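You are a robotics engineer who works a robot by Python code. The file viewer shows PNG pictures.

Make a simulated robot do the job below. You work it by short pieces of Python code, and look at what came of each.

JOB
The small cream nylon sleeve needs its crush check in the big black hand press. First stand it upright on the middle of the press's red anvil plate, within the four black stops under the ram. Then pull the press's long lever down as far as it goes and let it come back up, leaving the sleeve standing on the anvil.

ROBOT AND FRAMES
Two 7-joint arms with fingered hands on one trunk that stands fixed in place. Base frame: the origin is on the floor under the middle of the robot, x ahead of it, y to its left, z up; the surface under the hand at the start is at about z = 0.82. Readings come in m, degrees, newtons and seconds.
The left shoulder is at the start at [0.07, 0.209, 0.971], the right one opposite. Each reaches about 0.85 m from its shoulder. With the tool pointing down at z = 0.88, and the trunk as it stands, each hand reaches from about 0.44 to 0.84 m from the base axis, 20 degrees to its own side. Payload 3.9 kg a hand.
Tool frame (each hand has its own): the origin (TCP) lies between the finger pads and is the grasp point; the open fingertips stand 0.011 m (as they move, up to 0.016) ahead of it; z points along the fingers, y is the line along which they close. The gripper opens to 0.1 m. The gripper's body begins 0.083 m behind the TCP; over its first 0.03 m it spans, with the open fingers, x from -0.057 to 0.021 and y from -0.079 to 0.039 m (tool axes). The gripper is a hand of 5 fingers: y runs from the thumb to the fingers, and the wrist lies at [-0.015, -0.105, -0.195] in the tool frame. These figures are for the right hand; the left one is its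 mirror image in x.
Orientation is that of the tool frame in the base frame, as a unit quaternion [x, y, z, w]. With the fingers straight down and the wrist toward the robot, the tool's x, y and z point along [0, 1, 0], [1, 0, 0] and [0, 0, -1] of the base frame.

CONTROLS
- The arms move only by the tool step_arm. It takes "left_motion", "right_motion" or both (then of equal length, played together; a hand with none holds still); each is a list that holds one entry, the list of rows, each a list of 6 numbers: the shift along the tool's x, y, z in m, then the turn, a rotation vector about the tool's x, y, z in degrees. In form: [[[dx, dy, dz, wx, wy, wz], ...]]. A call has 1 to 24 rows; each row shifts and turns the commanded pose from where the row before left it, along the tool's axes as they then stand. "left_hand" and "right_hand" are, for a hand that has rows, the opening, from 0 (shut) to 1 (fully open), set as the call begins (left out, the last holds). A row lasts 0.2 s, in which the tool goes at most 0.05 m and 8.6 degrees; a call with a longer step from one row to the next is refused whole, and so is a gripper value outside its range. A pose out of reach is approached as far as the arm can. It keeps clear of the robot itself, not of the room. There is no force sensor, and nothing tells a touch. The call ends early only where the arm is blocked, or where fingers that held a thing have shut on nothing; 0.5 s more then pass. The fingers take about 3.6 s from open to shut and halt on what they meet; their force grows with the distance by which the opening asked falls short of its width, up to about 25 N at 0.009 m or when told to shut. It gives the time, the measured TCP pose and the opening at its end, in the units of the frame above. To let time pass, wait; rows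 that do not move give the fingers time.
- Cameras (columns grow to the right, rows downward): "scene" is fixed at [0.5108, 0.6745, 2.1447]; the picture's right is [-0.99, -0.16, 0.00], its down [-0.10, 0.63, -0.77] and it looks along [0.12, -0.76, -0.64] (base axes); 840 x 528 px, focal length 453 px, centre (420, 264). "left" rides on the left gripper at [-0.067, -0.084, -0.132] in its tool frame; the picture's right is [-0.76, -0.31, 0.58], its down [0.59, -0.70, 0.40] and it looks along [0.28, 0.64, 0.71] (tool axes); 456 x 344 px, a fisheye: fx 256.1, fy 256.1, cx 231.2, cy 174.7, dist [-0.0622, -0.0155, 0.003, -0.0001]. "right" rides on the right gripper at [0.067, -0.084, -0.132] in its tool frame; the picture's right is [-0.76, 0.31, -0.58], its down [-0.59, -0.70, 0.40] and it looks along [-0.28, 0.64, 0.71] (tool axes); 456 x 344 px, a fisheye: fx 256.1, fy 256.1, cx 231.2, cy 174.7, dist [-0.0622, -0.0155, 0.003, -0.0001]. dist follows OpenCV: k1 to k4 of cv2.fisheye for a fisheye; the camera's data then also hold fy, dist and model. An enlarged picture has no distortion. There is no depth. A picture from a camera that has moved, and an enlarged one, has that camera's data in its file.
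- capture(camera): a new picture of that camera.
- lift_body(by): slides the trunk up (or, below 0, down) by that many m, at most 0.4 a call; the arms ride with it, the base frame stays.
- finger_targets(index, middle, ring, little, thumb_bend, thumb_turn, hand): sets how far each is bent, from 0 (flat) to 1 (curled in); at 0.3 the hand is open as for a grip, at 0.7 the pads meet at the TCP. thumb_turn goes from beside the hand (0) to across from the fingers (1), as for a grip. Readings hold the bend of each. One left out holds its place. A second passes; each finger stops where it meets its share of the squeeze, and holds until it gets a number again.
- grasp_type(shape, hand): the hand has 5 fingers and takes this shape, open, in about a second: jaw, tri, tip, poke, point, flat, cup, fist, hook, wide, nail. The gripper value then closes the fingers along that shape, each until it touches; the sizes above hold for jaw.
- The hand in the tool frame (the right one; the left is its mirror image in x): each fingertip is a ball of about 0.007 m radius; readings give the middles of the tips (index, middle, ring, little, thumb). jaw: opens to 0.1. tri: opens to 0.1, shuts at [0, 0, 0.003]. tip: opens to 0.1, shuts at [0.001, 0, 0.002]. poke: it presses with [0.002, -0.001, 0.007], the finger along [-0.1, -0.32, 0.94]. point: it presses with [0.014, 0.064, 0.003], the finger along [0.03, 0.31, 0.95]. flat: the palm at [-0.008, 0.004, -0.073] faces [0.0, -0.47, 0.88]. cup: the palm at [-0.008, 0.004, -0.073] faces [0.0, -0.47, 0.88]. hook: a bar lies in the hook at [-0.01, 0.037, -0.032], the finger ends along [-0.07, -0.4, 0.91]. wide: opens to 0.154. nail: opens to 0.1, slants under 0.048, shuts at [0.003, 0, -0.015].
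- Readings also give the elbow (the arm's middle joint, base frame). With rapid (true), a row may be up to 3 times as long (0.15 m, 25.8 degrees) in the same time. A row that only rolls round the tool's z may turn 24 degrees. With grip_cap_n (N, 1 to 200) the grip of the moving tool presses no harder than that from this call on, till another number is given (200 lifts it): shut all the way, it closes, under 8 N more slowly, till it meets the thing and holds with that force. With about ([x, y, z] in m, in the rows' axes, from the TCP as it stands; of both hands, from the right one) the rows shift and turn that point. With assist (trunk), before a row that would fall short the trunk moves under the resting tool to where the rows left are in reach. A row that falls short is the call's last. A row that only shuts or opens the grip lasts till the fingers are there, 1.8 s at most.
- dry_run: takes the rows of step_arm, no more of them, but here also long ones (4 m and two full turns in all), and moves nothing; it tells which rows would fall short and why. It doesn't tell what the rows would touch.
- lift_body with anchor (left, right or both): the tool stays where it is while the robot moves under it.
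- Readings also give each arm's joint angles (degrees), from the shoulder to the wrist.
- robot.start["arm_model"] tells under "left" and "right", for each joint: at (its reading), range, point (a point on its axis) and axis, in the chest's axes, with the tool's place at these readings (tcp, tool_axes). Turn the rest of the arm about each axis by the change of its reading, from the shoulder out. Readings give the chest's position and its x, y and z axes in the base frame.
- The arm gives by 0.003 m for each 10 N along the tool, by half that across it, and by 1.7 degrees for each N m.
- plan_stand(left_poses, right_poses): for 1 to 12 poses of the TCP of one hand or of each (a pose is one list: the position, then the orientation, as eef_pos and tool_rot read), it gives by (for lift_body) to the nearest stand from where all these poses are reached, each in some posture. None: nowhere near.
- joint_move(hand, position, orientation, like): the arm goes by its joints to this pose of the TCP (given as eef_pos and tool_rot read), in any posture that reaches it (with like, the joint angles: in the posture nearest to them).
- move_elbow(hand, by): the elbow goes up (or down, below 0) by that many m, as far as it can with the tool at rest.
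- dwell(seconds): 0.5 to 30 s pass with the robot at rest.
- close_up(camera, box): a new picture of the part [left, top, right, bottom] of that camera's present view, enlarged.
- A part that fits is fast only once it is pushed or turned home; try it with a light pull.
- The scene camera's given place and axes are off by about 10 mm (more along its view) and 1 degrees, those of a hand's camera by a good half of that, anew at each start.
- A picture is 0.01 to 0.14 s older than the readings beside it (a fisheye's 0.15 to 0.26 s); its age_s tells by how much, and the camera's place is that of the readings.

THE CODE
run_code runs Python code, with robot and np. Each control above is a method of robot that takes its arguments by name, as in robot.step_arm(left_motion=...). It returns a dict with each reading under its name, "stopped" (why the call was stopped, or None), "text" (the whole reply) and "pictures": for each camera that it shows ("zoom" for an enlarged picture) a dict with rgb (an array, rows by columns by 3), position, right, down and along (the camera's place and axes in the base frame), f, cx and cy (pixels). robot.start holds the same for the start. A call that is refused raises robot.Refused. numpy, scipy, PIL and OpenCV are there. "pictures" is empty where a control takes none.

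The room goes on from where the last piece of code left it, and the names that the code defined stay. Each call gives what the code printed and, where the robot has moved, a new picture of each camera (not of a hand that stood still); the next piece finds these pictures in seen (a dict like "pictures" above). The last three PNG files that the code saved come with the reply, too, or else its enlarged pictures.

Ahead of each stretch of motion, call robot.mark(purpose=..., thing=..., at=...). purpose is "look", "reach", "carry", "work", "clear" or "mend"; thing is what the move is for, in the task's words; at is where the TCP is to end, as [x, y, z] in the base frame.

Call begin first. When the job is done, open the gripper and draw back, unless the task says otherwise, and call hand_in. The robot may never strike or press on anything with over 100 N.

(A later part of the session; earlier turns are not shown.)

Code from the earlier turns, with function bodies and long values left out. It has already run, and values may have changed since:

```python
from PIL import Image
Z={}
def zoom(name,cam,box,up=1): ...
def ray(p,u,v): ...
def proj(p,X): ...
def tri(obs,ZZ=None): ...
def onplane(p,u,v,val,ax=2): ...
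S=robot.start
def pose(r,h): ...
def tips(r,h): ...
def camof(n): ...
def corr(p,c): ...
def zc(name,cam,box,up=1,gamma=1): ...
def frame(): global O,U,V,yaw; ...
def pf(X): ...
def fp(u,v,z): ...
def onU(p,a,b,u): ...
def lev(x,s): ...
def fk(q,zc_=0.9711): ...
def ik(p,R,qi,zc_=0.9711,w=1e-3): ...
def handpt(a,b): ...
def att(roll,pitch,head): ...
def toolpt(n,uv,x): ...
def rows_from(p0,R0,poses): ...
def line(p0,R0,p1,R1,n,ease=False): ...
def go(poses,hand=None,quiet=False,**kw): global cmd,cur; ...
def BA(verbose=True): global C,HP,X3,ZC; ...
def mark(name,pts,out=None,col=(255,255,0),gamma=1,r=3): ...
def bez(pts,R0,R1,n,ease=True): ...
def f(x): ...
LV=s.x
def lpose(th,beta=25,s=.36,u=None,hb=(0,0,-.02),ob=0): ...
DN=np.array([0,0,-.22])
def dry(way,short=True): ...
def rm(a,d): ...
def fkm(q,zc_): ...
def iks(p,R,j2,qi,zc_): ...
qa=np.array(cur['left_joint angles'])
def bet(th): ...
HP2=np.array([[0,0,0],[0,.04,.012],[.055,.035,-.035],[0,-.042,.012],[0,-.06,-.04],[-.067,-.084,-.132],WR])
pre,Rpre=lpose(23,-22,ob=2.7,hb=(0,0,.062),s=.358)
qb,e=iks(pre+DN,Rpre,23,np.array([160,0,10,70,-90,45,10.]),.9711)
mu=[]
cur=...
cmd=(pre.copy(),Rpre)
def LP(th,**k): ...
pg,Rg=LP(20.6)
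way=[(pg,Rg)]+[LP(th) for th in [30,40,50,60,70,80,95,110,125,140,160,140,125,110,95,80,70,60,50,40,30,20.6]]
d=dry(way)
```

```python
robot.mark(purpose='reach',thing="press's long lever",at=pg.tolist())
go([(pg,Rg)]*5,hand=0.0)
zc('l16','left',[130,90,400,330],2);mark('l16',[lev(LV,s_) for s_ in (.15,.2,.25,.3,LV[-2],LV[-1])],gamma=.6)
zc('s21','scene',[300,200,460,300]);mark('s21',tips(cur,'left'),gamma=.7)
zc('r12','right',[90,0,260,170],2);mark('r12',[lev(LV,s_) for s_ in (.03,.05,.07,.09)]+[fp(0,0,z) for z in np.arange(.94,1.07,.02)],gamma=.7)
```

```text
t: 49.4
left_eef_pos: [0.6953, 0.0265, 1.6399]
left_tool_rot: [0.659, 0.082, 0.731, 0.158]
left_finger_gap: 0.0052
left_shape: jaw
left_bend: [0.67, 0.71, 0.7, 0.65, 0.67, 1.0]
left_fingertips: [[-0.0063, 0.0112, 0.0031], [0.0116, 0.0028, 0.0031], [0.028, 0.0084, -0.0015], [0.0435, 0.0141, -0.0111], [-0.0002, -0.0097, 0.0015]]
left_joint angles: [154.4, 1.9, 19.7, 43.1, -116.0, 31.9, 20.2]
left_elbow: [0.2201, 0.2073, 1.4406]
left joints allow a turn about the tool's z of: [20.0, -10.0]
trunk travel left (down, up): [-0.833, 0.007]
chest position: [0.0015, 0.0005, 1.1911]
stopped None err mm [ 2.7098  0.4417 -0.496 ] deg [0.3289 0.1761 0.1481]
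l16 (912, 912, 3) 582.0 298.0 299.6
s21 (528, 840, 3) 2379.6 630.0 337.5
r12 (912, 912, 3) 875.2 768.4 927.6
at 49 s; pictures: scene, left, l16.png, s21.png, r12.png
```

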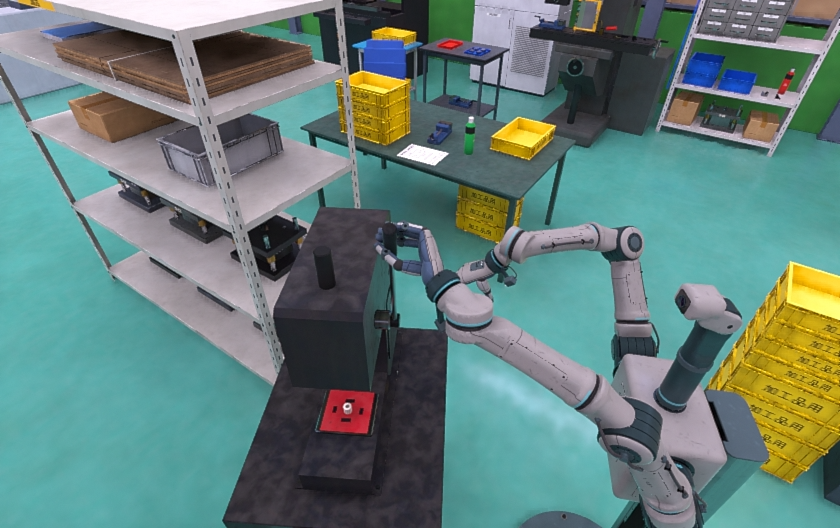

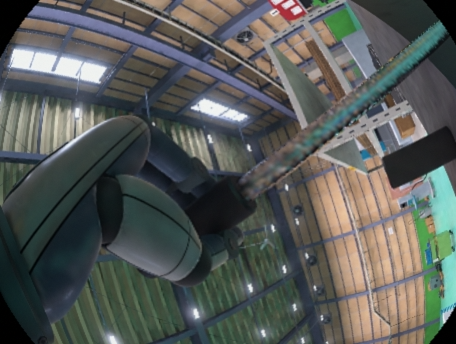

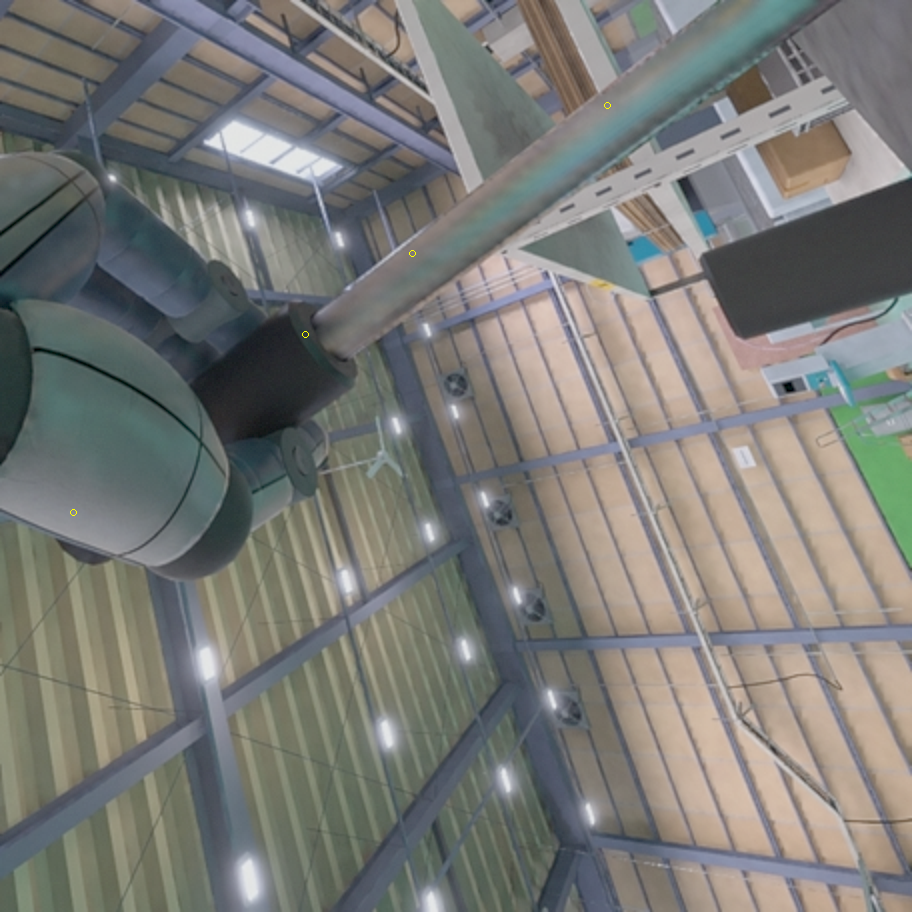

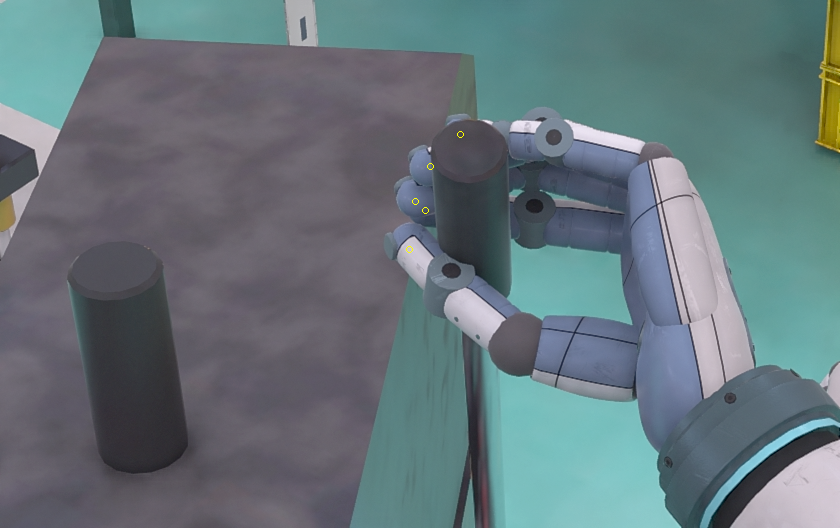

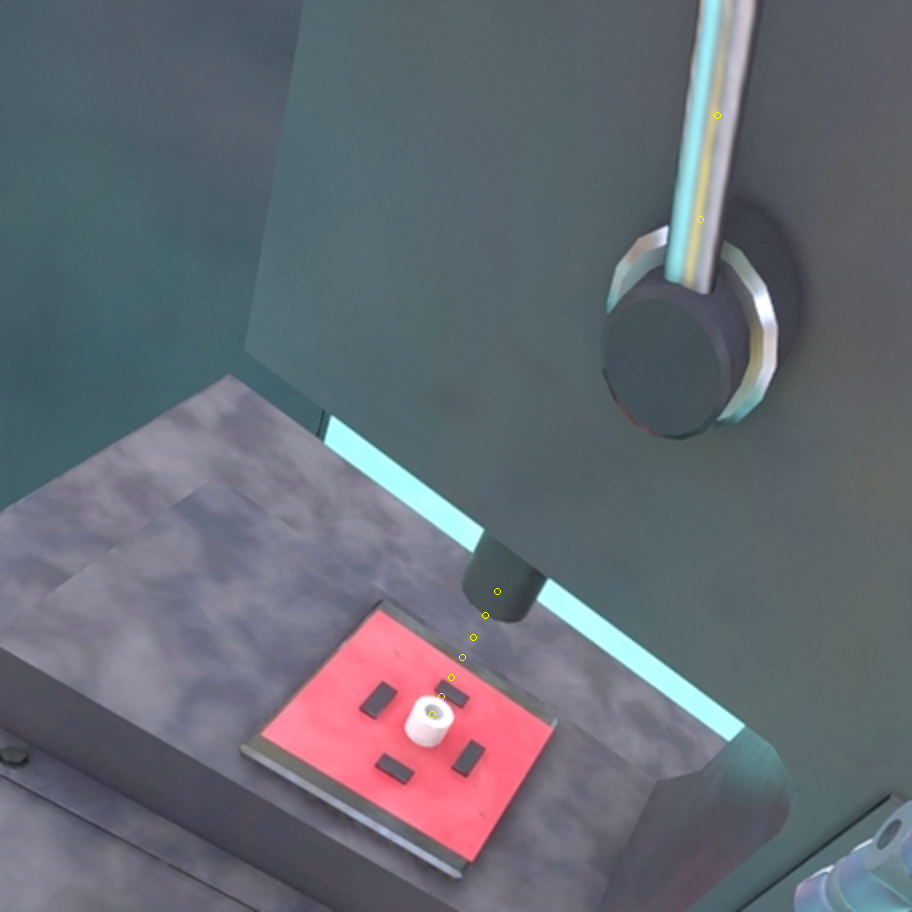

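```python
TH=20.6
def state():
    p,R=pose(cur,'left');h=pf(p+R.apply([0,0,-.018]));dv,dz_=h[1]-LV[1],h[2]-LV[2]
    th=np.degrees(np.arctan2(dv,dz_));ft=np.array(cur['left_fingertips'])
    lag=np.radians(TH-th)*.358
    print('cmd %.1f hand %.2f lag %.1f mm r %.4f u %.4f'%(TH,th,lag*1000,np.hypot(dv,dz_),h[0]),'rot',np.degrees((cmd[1].inv()*R).as_rotvec()).round(2),'tips y',ft[:,1],'gap',cur['left_finger_gap'],'t',cur['t'])
    return lag,ft
def arc(th1,n,ease=.5,**k):
    global TH
    s=np.arange(1,n+1)/n;s=(1-ease)*s+ease*s*s*(3-2*s)
    go([LP(TH+(th1-TH)*a) for a in s],**k);TH=th1
    return state()
def levp(th,s_):
    x=LV.copy();x[3]=np.radians(th);return lev(x,s_)
k_=0
def look():
    global k_;k_+=1
    zc('rA%d'%k_,'right',[90,0,260,170],2);mark('rA%d'%k_,[levp(TH,s_) for s_ in (.03,.06,.09,.12,.15,.2,.25,.3)]+[fp(0,0,z) for z in np.arange(.94,1.07,.02)],gamma=.7)
    u,v=proj(corr(S['pictures']['scene'],C[0]),cmd[0]);v=min(v,470)
    zc('sA%d'%k_,'scene',[int(u-80),int(v-55),int(u+95),int(v+55)]);mark('sA%d'%k_,[levp(TH,LV[-1])],gamma=.7)
robot.mark(purpose='work',thing="press's long lever",at=LP(50)[0].tolist())
arc(50,11);look()
```

```text
t: 52.0
left_eef_pos: [0.6817, 0.1774, 1.5342]
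left_tool_rot: [0.585, 0.28, 0.697, 0.306]
left_finger_gap: 0.0041
left_shape: jaw
left_bend: [0.67, 0.71, 0.7, 0.67, 0.67, 1.0]
left_fingertips: [[-0.0069, 0.0111, 0.003], [0.0116, 0.0028, 0.0031], [0.028, 0.0084, -0.0015], [0.042, 0.0141, -0.011], [-0.0006, -0.0093, 0.0005]]
left_joint angles: [156.5, 39.8, 36.9, 88.1, -56.0, 37.2, -60.2]
left_elbow: [0.1818, 0.3815, 1.3953]
left joints allow a turn about the tool's z of: [20.0, -350.0]
trunk travel left (down, up): [-0.833, 0.007]
chest position: [0.0018, 0.0002, 1.1916]
stopped None err mm [ 4.7369  1.7098 -1.8905] deg [0.1408 0.0698 0.1368]
cmd 50.0 hand 50.35 lag -2.2 mm r 0.3577 u -0.1633 rot [0.12 0.04 0.16] tips y [ 0.0111  0.0028  0.0084  0.0141 -0.0093] gap 0.0041 t 52.0
rA1 (912, 912, 3) 875.2 768.4 927.6
sA1 (528, 840, 3) 2175.7 614.4 -105.6
at 52 s; pictures: scene, left, rA1.png, sA1.png
```

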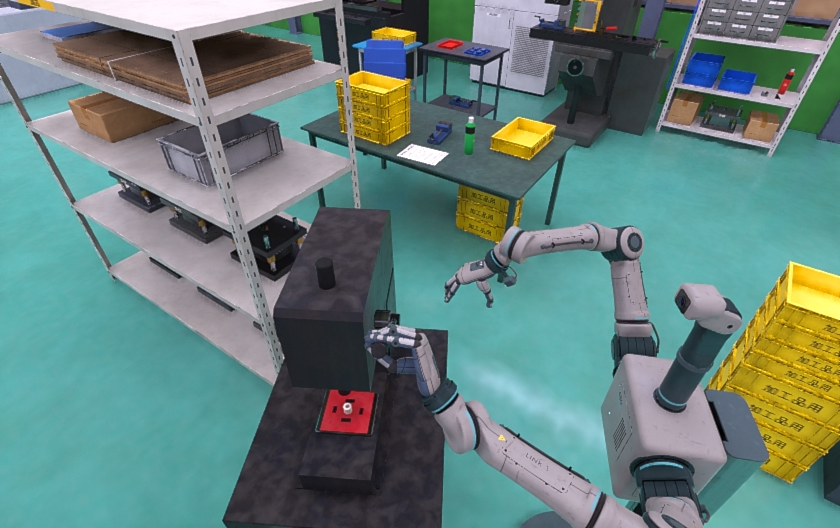

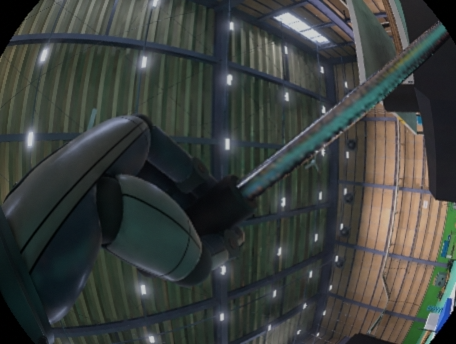

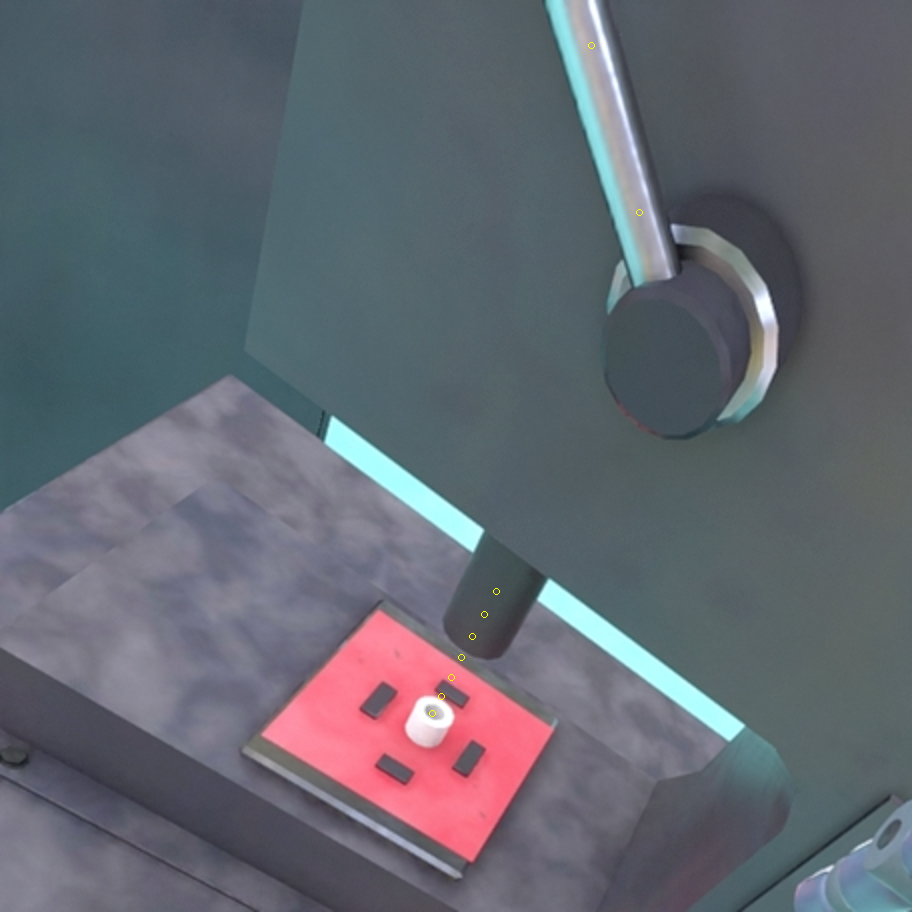

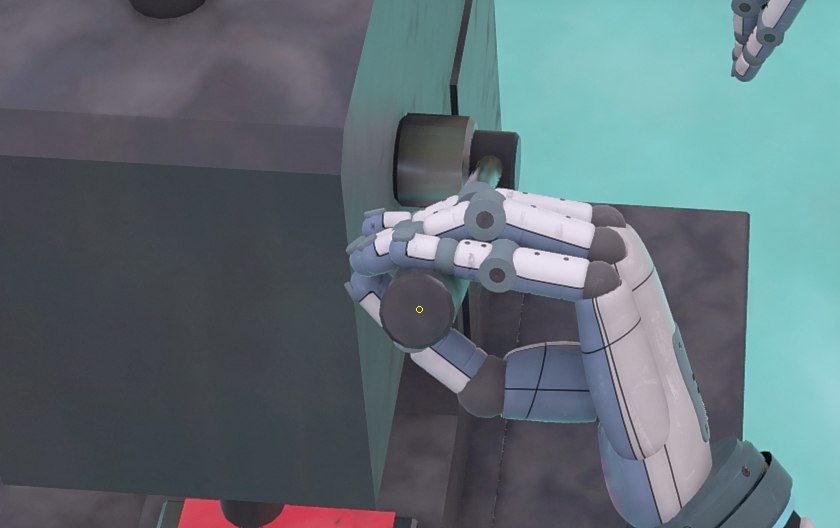

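```python
zc('s22','scene',[300,200,460,300]);mark('s22',[],gamma=.7)
zc('r13','right',[95,75,180,160],2);mark('r13',[],gamma=.7)
zc('s23','scene',[305,360,395,448],1);mark('s23',[],gamma=.7)
```

```text
s22 (528, 840, 3) 2379.6 630.0 337.5
r13 (912, 912, 3) 2026.6 1324.2 999.8
s23 (528, 840, 3) 2719.6 840.0 -576.0
at 52 s; pictures: s22.png, r13.png, s23.png
```

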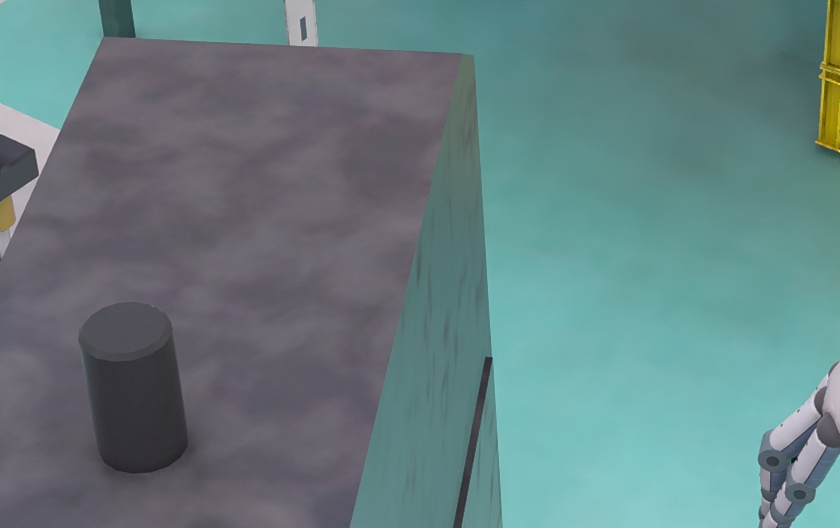

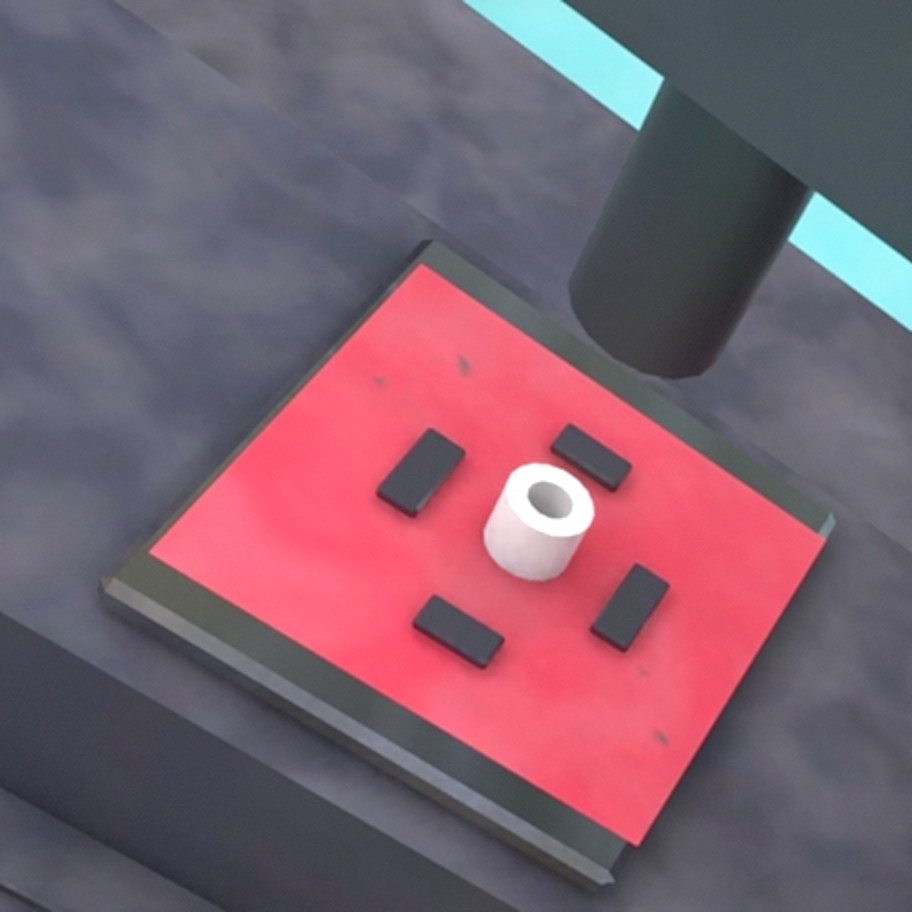

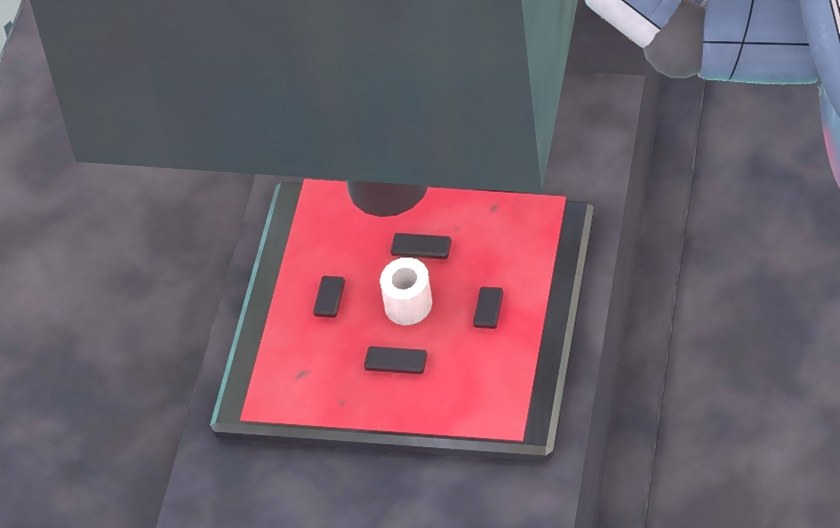

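```python
from scipy.optimize import brentq
def ramz(n,row,lowest=True,r=.0205):
    ang=np.linspace(0,2*np.pi,90)
    def f(z):
        vs=[proj(ZC[n],fp(r*np.cos(a),r*np.sin(a),z))[1] for a in ang];return (max(vs) if lowest else min(vs))-row
    return brentq(f,.85,1.6 if n[0]=='s' else 1.2)
a,b=ramz('s21',241,False),ramz('s22',302,False);print(a,b,(a-b)/29.4)
print(ramz('r11',293),ramz('r13',379),ramz('s23',216))
robot.mark(purpose='work',thing="press's long lever",at=LP(80)[0].tolist())
arc(80,12);look()
```

```text
1.5381657726806333 1.505032036554973 0.001126997827403411
1.058759258316088 1.0260205538620417 1.0267814259231725
t: 54.9
left_eef_pos: [0.6723, 0.2573, 1.3654]
left_tool_rot: [0.496, 0.478, 0.589, 0.423]
left_finger_gap: 0.0047
left_shape: jaw
left_bend: [0.68, 0.72, 0.71, 0.67, 0.67, 1.0]
left_fingertips: [[-0.0047, 0.0102, 0.003], [0.0107, 0.0034, 0.0032], [0.0276, 0.0068, -0.0014], [0.0424, 0.0128, -0.0113], [-0.0005, -0.009, 0.0009]]
left_joint angles: [145.9, 53.2, 32.7, 107.9, -54.1, 75.0, -73.0]
left_elbow: [0.1957, 0.4305, 1.33]
left joints allow a turn about the tool's z of: [80.0, -300.0]
trunk travel left (down, up): [-0.833, 0.007]
chest position: [0.0018, 0.0003, 1.1909]
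stopped None err mm [ 3.543   1.6866 -0.7629] deg [ 0.3778 -0.0122  0.004 ]
cmd 80.0 hand 80.16 lag -1.0 mm r 0.3592 u -0.1645 rot [-0.07 -0.    0.37] tips y [ 0.0102  0.0034  0.0068  0.0128 -0.009 ] gap 0.0047 t 54.9
rA2 (912, 912, 3) 875.2 768.4 927.6
sA2 (528, 840, 3) 2175.7 619.2 -552.0
at 55 s; pictures: scene, left, rA2.png, sA2.png
```

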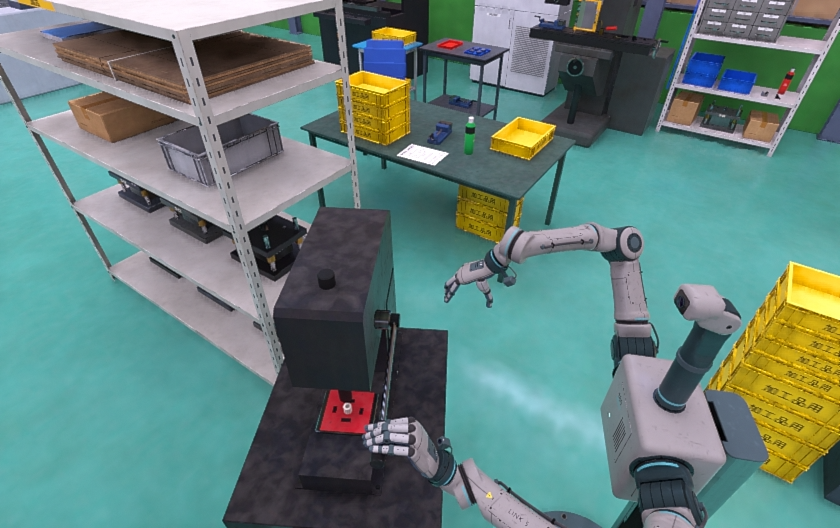

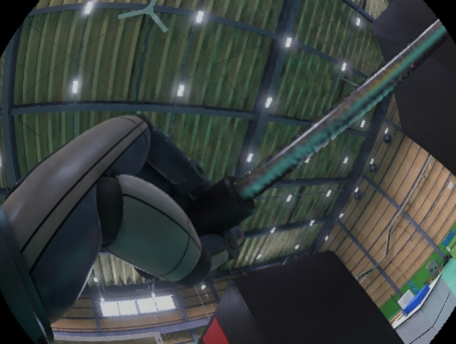

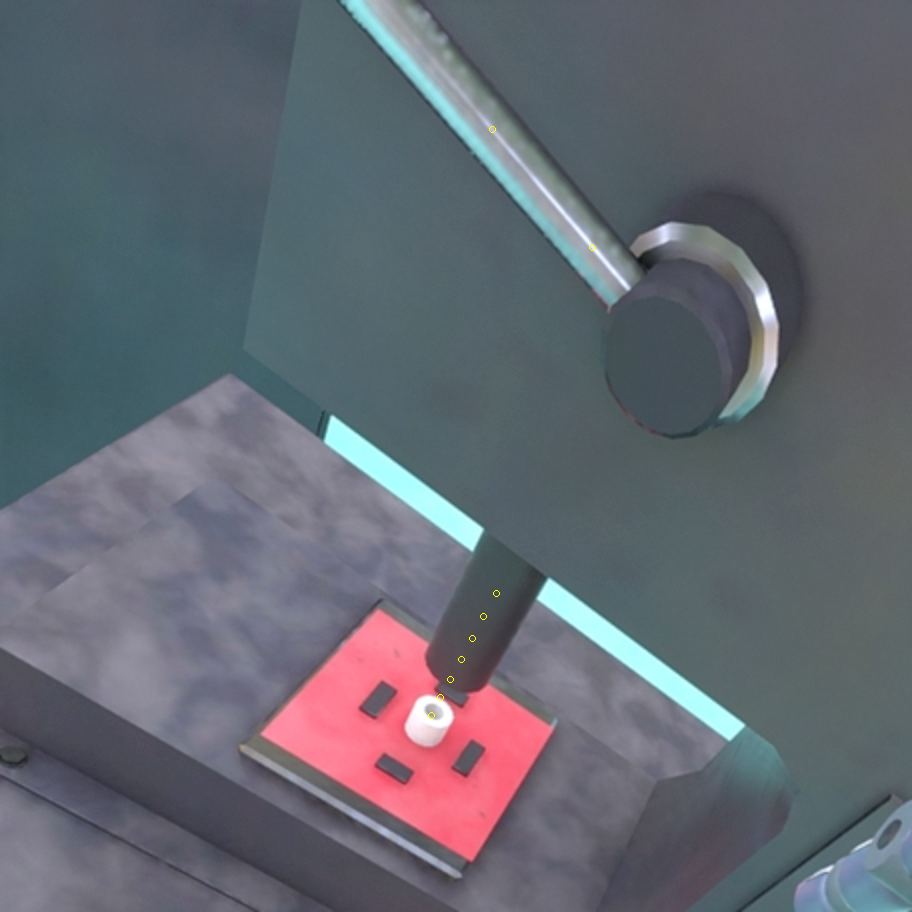

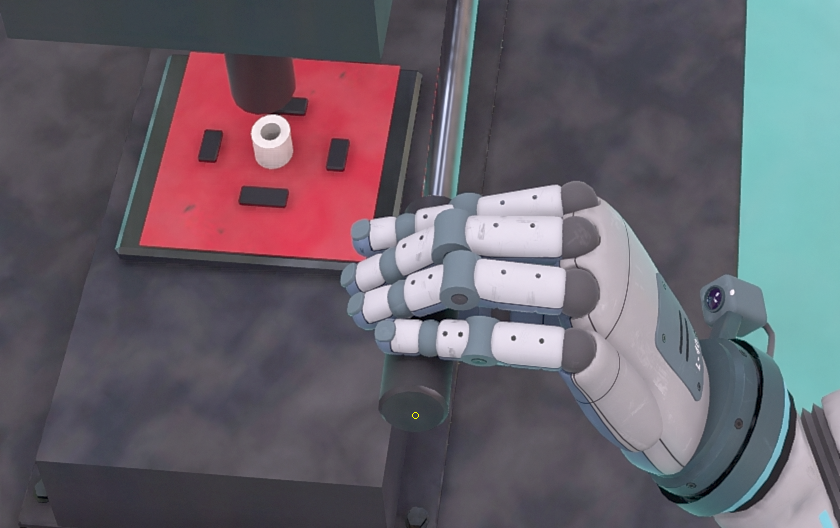

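```python
robot.mark(purpose='work',thing="press's long lever",at=LP(123)[0].tolist())
f0=np.array(cur['left_fingertips'])[:4,1].mean()
while TH<119.9:
    lag,ft=arc(TH+2.5,1,ease=0,quiet=True)
    give=lag+.001+ft[:4,1].mean()-f0
    if cur['stopped'] or give>.0035: print('resistance',give);break
look()
zc('s24','scene',[305,360,395,448],1);mark('s24',[],gamma=.7)
```

```text
cmd 82.5 hand 82.34 lag 1.0 mm r 0.3594 u -0.1633 rot [ 0.03 -0.06  0.34] tips y [ 0.0097  0.002   0.0061  0.012  -0.0092] gap 0.0042 t 55.6
cmd 85.0 hand 85.01 lag -0.1 mm r 0.3599 u -0.1641 rot [0.14 0.15 0.31] tips y [ 0.0097  0.002   0.0061  0.012  -0.0092] gap 0.0041 t 56.3
cmd 87.5 hand 87.53 lag -0.2 mm r 0.3589 u -0.1639 rot [-0.3  -0.23  0.41] tips y [ 0.0097  0.003   0.0061  0.0132 -0.0092] gap 0.0041 t 57.0
cmd 90.0 hand 90.04 lag -0.2 mm r 0.3594 u -0.1631 rot [-0.14  0.1   0.33] tips y [ 0.0097  0.003   0.006   0.013  -0.0092] gap 0.0041 t 57.7
cmd 92.5 hand 92.42 lag 0.5 mm r 0.3600 u -0.1633 rot [-0.11  0.22  0.24] tips y [ 0.0097  0.003   0.006   0.0125 -0.0092] gap 0.004 t 58.4
cmd 95.0 hand 95.12 lag -0.7 mm r 0.3599 u -0.1625 rot [-0.32  0.25  0.35] tips y [ 0.0097  0.003   0.006   0.0119 -0.0092] gap 0.004 t 59.0
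cmd 97.5 hand 97.52 lag -0.1 mm r 0.3607 u -0.1619 rot [-0.04  0.1   0.27] tips y [ 0.0088  0.003   0.006   0.0119 -0.0092] gap 0.004 t 59.7
cmd 100.0 hand 100.00 lag 0.0 mm r 0.3595 u -0.1635 rot [-0.36  0.17  0.36] tips y [ 0.0096  0.003   0.005   0.0135 -0.0092] gap 0.004 t 60.3
cmd 102.5 hand 102.51 lag -0.0 mm r 0.3601 u -0.1635 rot [-0.12  0.01  0.11] tips y [ 0.0092  0.0028  0.0055  0.012  -0.0092] gap 0.004 t 61.0
cmd 105.0 hand 105.05 lag -0.3 mm r 0.3615 u -0.1620 rot [-0.35  0.24  0.3 ] tips y [ 0.0103  0.0028  0.0055  0.0112 -0.0092] gap 0.004 t 61.6
cmd 107.5 hand 107.41 lag 0.6 mm r 0.3600 u -0.1627 rot [-0.34  0.12  0.23] tips y [ 0.0103  0.0028  0.0055  0.013  -0.0092] gap 0.004 t 62.2
cmd 110.0 hand 109.90 lag 0.6 mm r 0.3602 u -0.1624 rot [-0.23  0.04  0.28] tips y [ 0.0103  0.0028  0.0055  0.013  -0.0092] gap 0.004 t 62.8
cmd 112.5 hand 112.30 lag 1.3 mm r 0.3599 u -0.1621 rot [-0.37 -0.02  0.01] tips y [ 0.0103  0.0028  0.0055  0.013  -0.0092] gap 0.004 t 63.5
cmd 115.0 hand 114.85 lag 0.9 mm r 0.3603 u -0.1626 rot [-0.19  0.21  0.03] tips y [ 0.0103  0.0028  0.0055  0.013  -0.0092] gap 0.0039 t 64.1
cmd 117.5 hand 117.52 lag -0.1 mm r 0.3602 u -0.1627 rot [-0.38  0.03  0.15] tips y [ 0.0103  0.0028  0.0055  0.013  -0.0092] gap 0.0039 t 64.8
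cmd 120.0 hand 119.90 lag 0.6 mm r 0.3613 u -0.1616 rot [-0.22  0.33  0.47] tips y [ 0.0089  0.0028  0.0052  0.0118 -0.0092] gap 0.0036 t 65.5
rA3 (912, 912, 3) 875.2 768.4 927.6
sA3 (528, 840, 3) 2175.7 571.2 -724.8
s24 (528, 840, 3) 2719.6 840.0 -576.0
at 65 s; pictures: scene, left, rA3.png, sA3.png, s24.png
```

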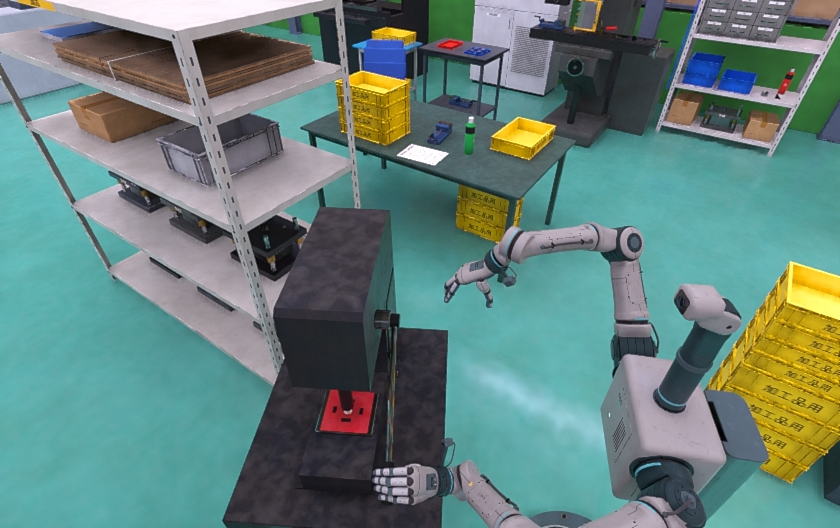

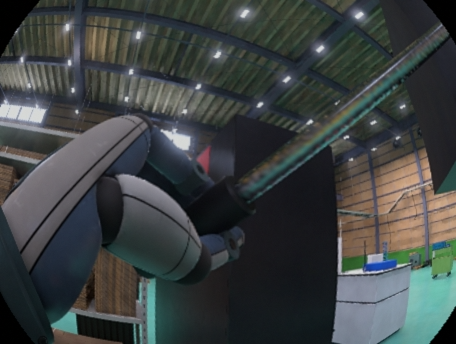

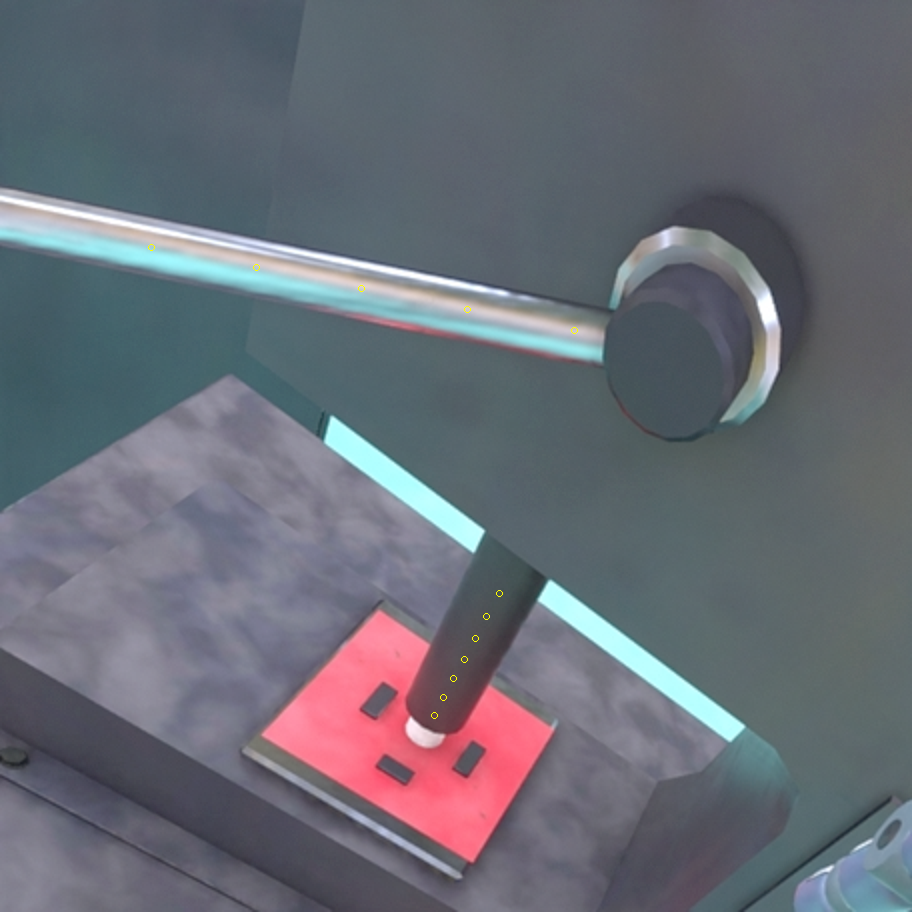

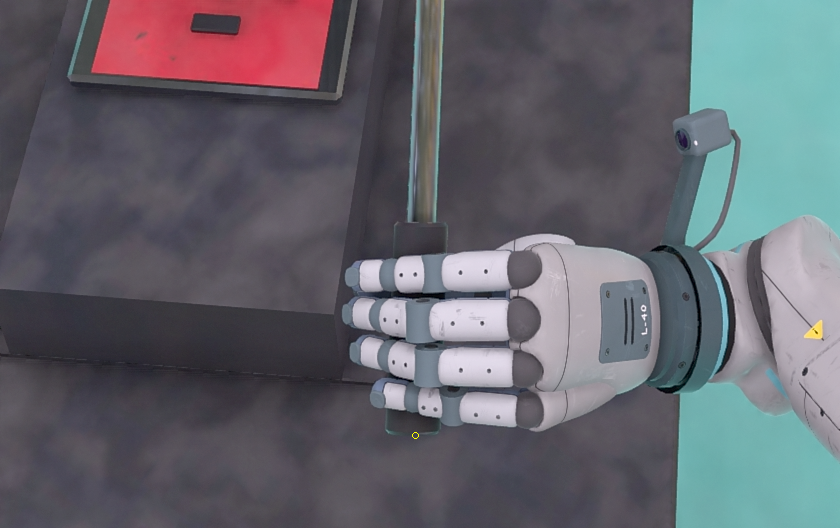

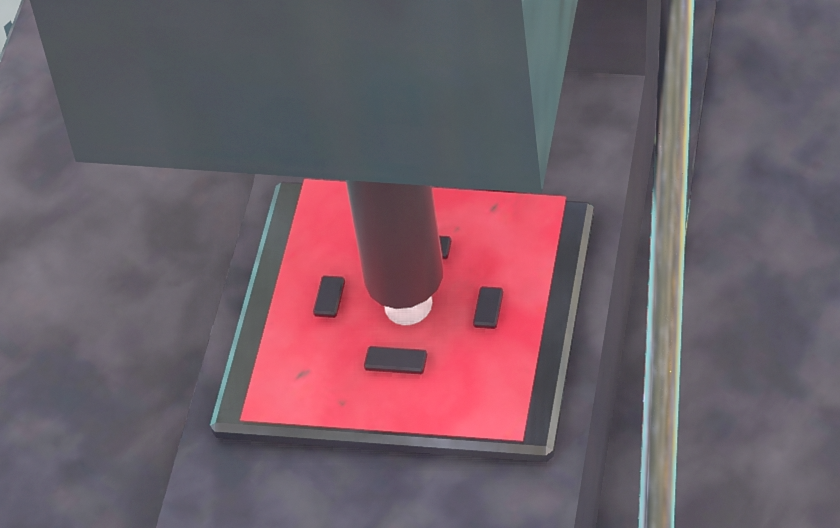

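```python
print('ram',ramz('s24',307))
def rodrow(img=None):
    if img is None:
        img=robot.close_up(camera='right',box=[90,0,260,170])['pictures']['zoom']['rgb'];img=np.array(Image.fromarray(img).resize((912,912),Image.BICUBIC))
    g=img[:,4:16].astype(float).mean((1,2));d=np.diff(g);d=np.convolve(d,[1,1,1],'same')
    i=150+np.argmax(d[150:420]>25);j=i+np.argmax(d[i:i+6]);w=np.clip(d[j-3:j+4],0,None)
    return (w*np.arange(j-3,j+4)).sum()/w.sum()
ppd=np.diff([np.interp(10,*np.array([proj(ZC['rA3'],levp(t,s_)) for s_ in (.25,.1)]).T) for t in (120,121)])[0]
r0=rodrow(Z['rA3']['rgb']);print(r0,ppd)
robot.mark(purpose='work',thing="press's long lever",at=LP(124)[0].tolist())
while TH<127.9:
    lag,ft=arc(TH+1,1,ease=0,quiet=True)
    real=120+(rodrow()-r0)/ppd;print('   lever',round(real,2))
    if cur['stopped'] or lag>.004 or TH-real>.6: print('resistance');break
zc('s25','scene',[305,360,395,448],1);mark('s25',[],gamma=.7)
zc('r14','right',[90,0,260,170],2);mark('r14',[levp(TH,s_) for s_ in (.03,.06,.09,.12,.15,.18)],gamma=.7)
```

```text
ram 0.9494845319994425
188.49256005736825 13.591465638475484
cmd 121.0 hand 120.54 lag 2.9 mm r 0.3613 u -0.1631 rot [-0.33  0.17  0.31] tips y [ 0.01    0.0028  0.0057  0.0134 -0.0092] gap 0.0031 t 66.1
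   lever 120.8
cmd 122.0 hand 120.89 lag 7.0 mm r 0.3608 u -0.1616 rot [-0.39  0.19  0.59] tips y [ 0.0113  0.0027  0.0079  0.0162 -0.0045] gap 0.0064 t 66.8
   lever 121.18
resistance
s25 (528, 840, 3) 2719.6 840.0 -576.0
r14 (912, 912, 3) 875.2 768.4 927.6
at 67 s; pictures: scene, left, s25.png, r14.png
```

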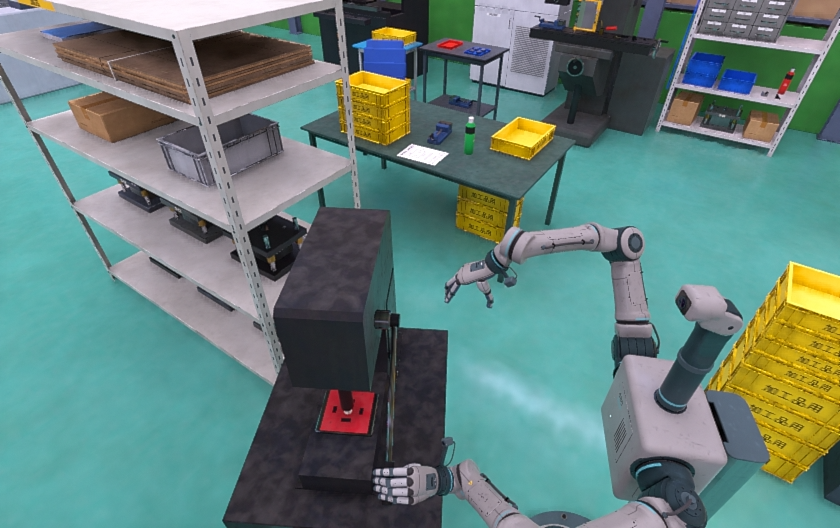

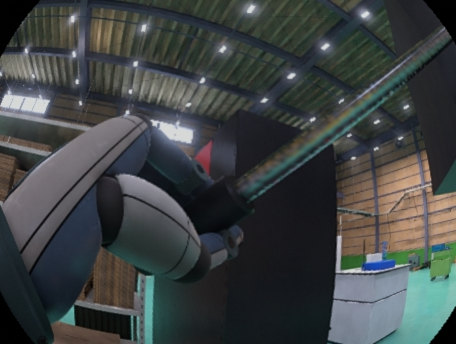

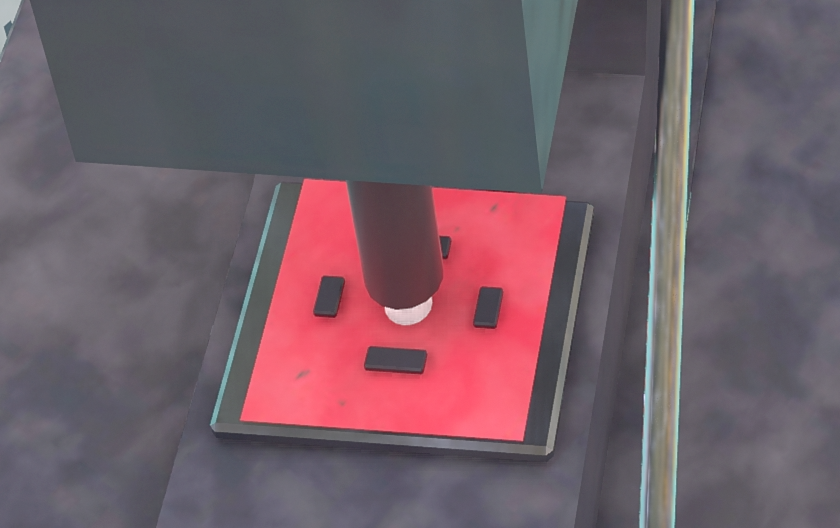

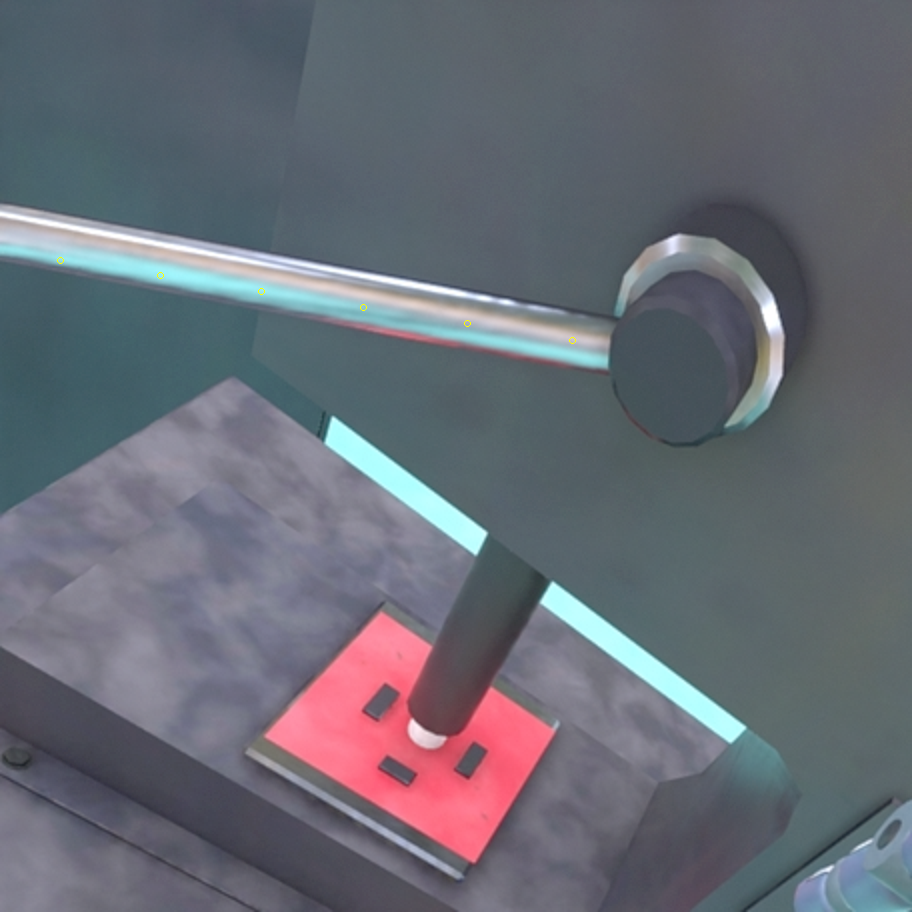

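```python
n=24;s_=np.arange(1,n+1)/n;s_=.4*s_+.6*s_*s_*(3-2*s_)
d=dry([LP(TH+(20.8-TH)*a) for a in s_]);print(d)
if d.startswith('every row'):
    robot.mark(purpose='work',thing="press's long lever",at=LP(20.8)[0].tolist())
    arc(20.8,24,ease=.6)
    zc('s26','scene',[300,200,460,300]);mark('s26',[lev(LV,LV[-1])],gamma=.7)
    zc('r15','right',[90,0,260,170],2);mark('r15',[lev(LV,s_) for s_ in (.03,.05,.07)],gamma=.7)
```

```text
every row is in reach
t: 72.1
left_eef_pos: [0.7028, 0.0309, 1.6366]
left_tool_rot: [0.661, 0.09, 0.728, 0.157]
left_finger_gap: 0.0073
left_shape: jaw
left_bend: [0.7, 0.73, 0.71, 0.66, 0.67, 1.0]
left_fingertips: [[-0.0046, 0.009, 0.0022], [0.0099, 0.0004, 0.0017], [0.0271, 0.0053, -0.0009], [0.0419, 0.0154, -0.0109], [-0.0015, -0.0046, -0.0007]]
left_joint angles: [153.6, 3.0, 22.1, 42.4, -119.6, 30.6, 22.5]
left_elbow: [0.2208, 0.2115, 1.4359]
left joints allow a turn about the tool's z of: [20.0, -10.0]
trunk travel left (down, up): [-0.833, 0.007]
chest position: [0.0036, 0.0013, 1.1897]
stopped None err mm [10.3329  3.6668 -3.3648] deg [-0.0579  0.7437  0.7441]
cmd 20.8 hand 21.33 lag -3.3 mm r 0.3559 u -0.1576 rot [ 0.96 -0.44 -0.03] tips y [ 0.009   0.0004  0.0053  0.0154 -0.0046] gap 0.0073 t 72.1
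s26 (528, 840, 3) 2379.6 630.0 337.5
r15 (912, 912, 3) 875.2 768.4 927.6
at 72 s; pictures: scene, left, s26.png, r15.png
```

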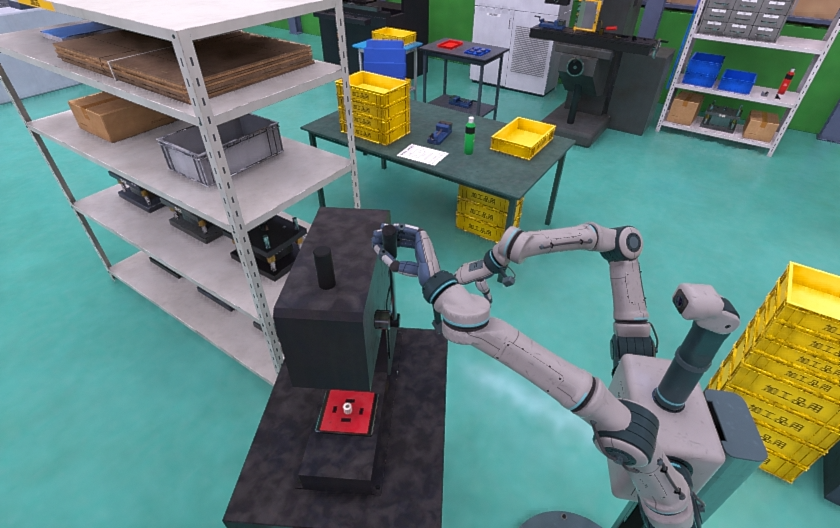

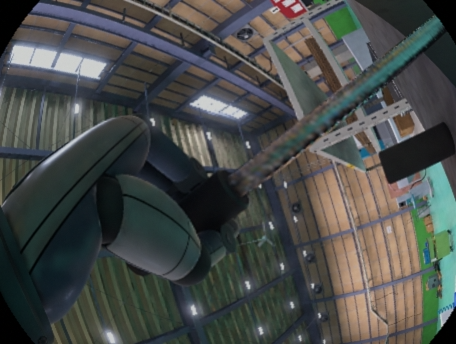

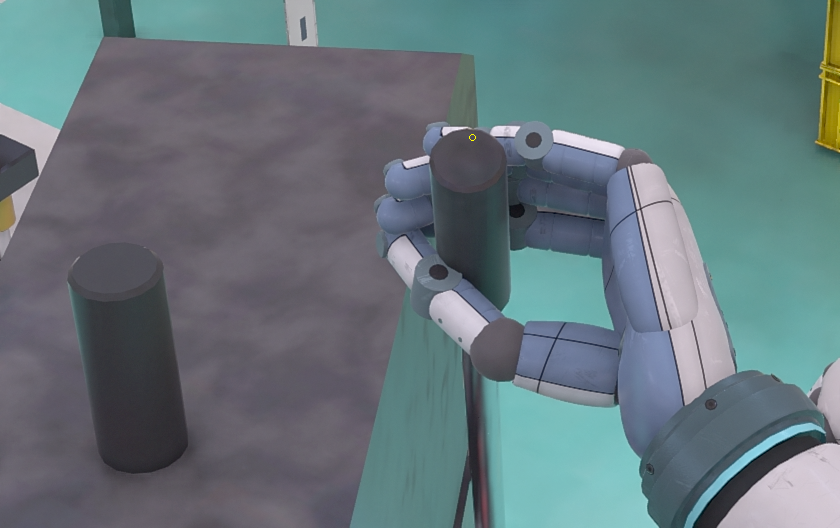

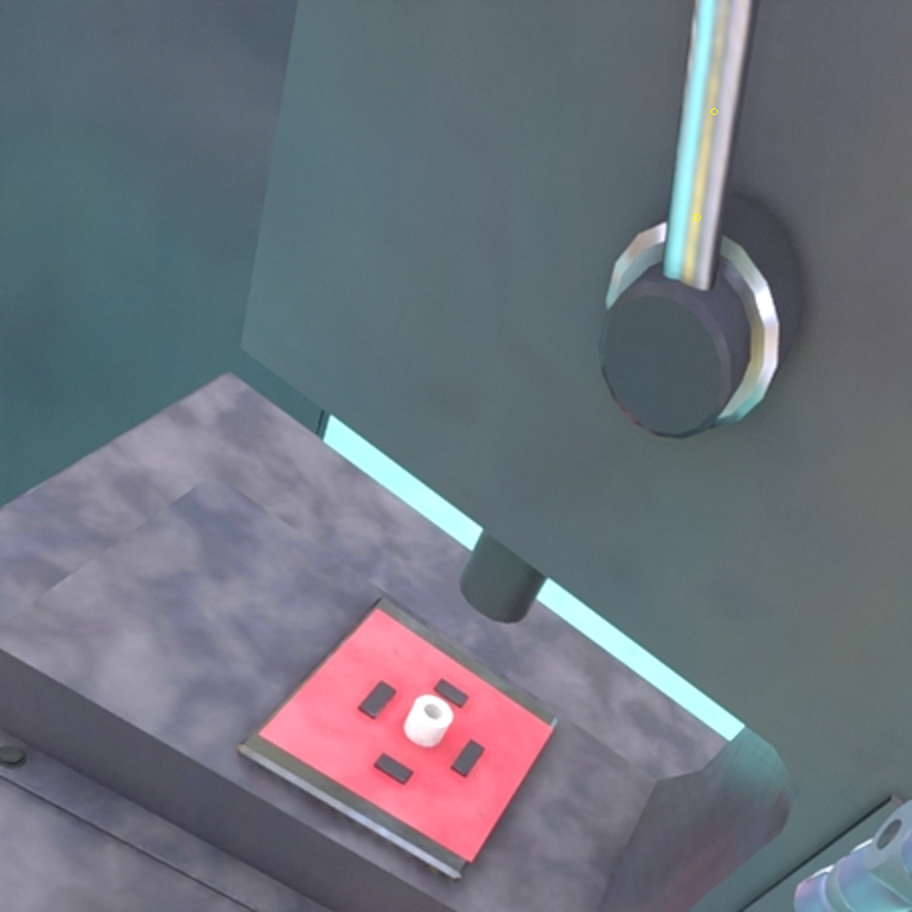

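```python
pe,Re=lpose(30,-22,ob=2.7,hb=(0,0,.11),s=.32)
m1=lpose(20.8,-16,ob=2.7,hb=(0,0,.04),s=.358)[0];m2=lpose(21,-20,ob=2.7,hb=(0,0,.08),s=.355)[0]
path=bez([cmd[0],m1,m2,pe],cmd[1],Re,9)
d=dry(path);print(pe,d)
if d.startswith('every row'):
    robot.mark(purpose='clear',thing="press's long lever",at=pe.tolist())
    go([cmd]*2,hand=1.0)
    if cur['left_finger_gap']>.045 and not cur['stopped']:
        go(path)
    zc('s27','scene',[300,200,460,300]);mark('s27',[lev(LV,LV[-1])],gamma=.7)
    zc('s28','scene',[305,370,395,458],1);mark('s28',[O+[0,0,.023]],gamma=.7)
    zc('r16','right',[95,75,180,160],2);mark('r16',[O+[0,0,.023]],gamma=.7)
```

```text
[0.5682 0.0841 1.5555] every row is in reach
t: 73.7
left_eef_pos: [0.6915, 0.0272, 1.6408]
left_tool_rot: [0.658, 0.085, 0.731, 0.162]
left_finger_gap: 0.099
left_shape: jaw
left_bend: [0.3, 0.3, 0.3, 0.3, 0.27, 0.98]
left_fingertips: [[-0.006, 0.0553, 0.0007], [0.0111, 0.0563, 0.0038], [0.0275, 0.0572, -0.0001], [0.0433, 0.0536, -0.0203], [0.0005, -0.0583, 0.0031]]
left_joint angles: [154.3, 3.7, 23.4, 44.0, -118.7, 30.1, 20.7]
left_elbow: [0.2211, 0.2128, 1.4374]
left joints allow a turn about the tool's z of: [20.0, -10.0]
trunk travel left (down, up): [-0.833, 0.007]
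chest position: [0.0001, 0.0003, 1.19]
stopped None err mm [-0.9671 -0.0332  0.8352] deg [-0.042   0.1251  0.0332]
t: 75.9
left_eef_pos: [0.5688, 0.0851, 1.5555]
left_tool_rot: [0.618, 0.081, 0.737, 0.263]
left_finger_gap: 0.0991
left_shape: jaw
left_bend: [0.3, 0.3, 0.3, 0.3, 0.27, 0.98]
left_fingertips: [[-0.006, 0.0553, 0.0007], [0.0111, 0.0563, 0.0038], [0.0275, 0.0572, -0.0001], [0.0433, 0.0536, -0.0203], [0.0005, -0.0583, 0.0031]]
left_joint angles: [150.4, 54.2, 64.9, 100.9, -76.4, 9.5, -54.9]
left_elbow: [0.1743, 0.4283, 1.3498]
left joints allow a turn about the tool's z of: [0.0, -360.0]
trunk travel left (down, up): [-0.833, 0.007]
chest position: [-0.0006, 0.0006, 1.191]
stopped None err mm [0.6425 0.996  0.0422] deg [ 0.2932  0.0248 -0.0515]
s27 (528, 840, 3) 2379.6 630.0 337.5
s28 (528, 840, 3) 2719.6 840.0 -636.0
r16 (912, 912, 3) 2026.6 1324.2 999.8
at 76 s; pictures: scene, right, left, s27.png, s28.png, r16.png
```

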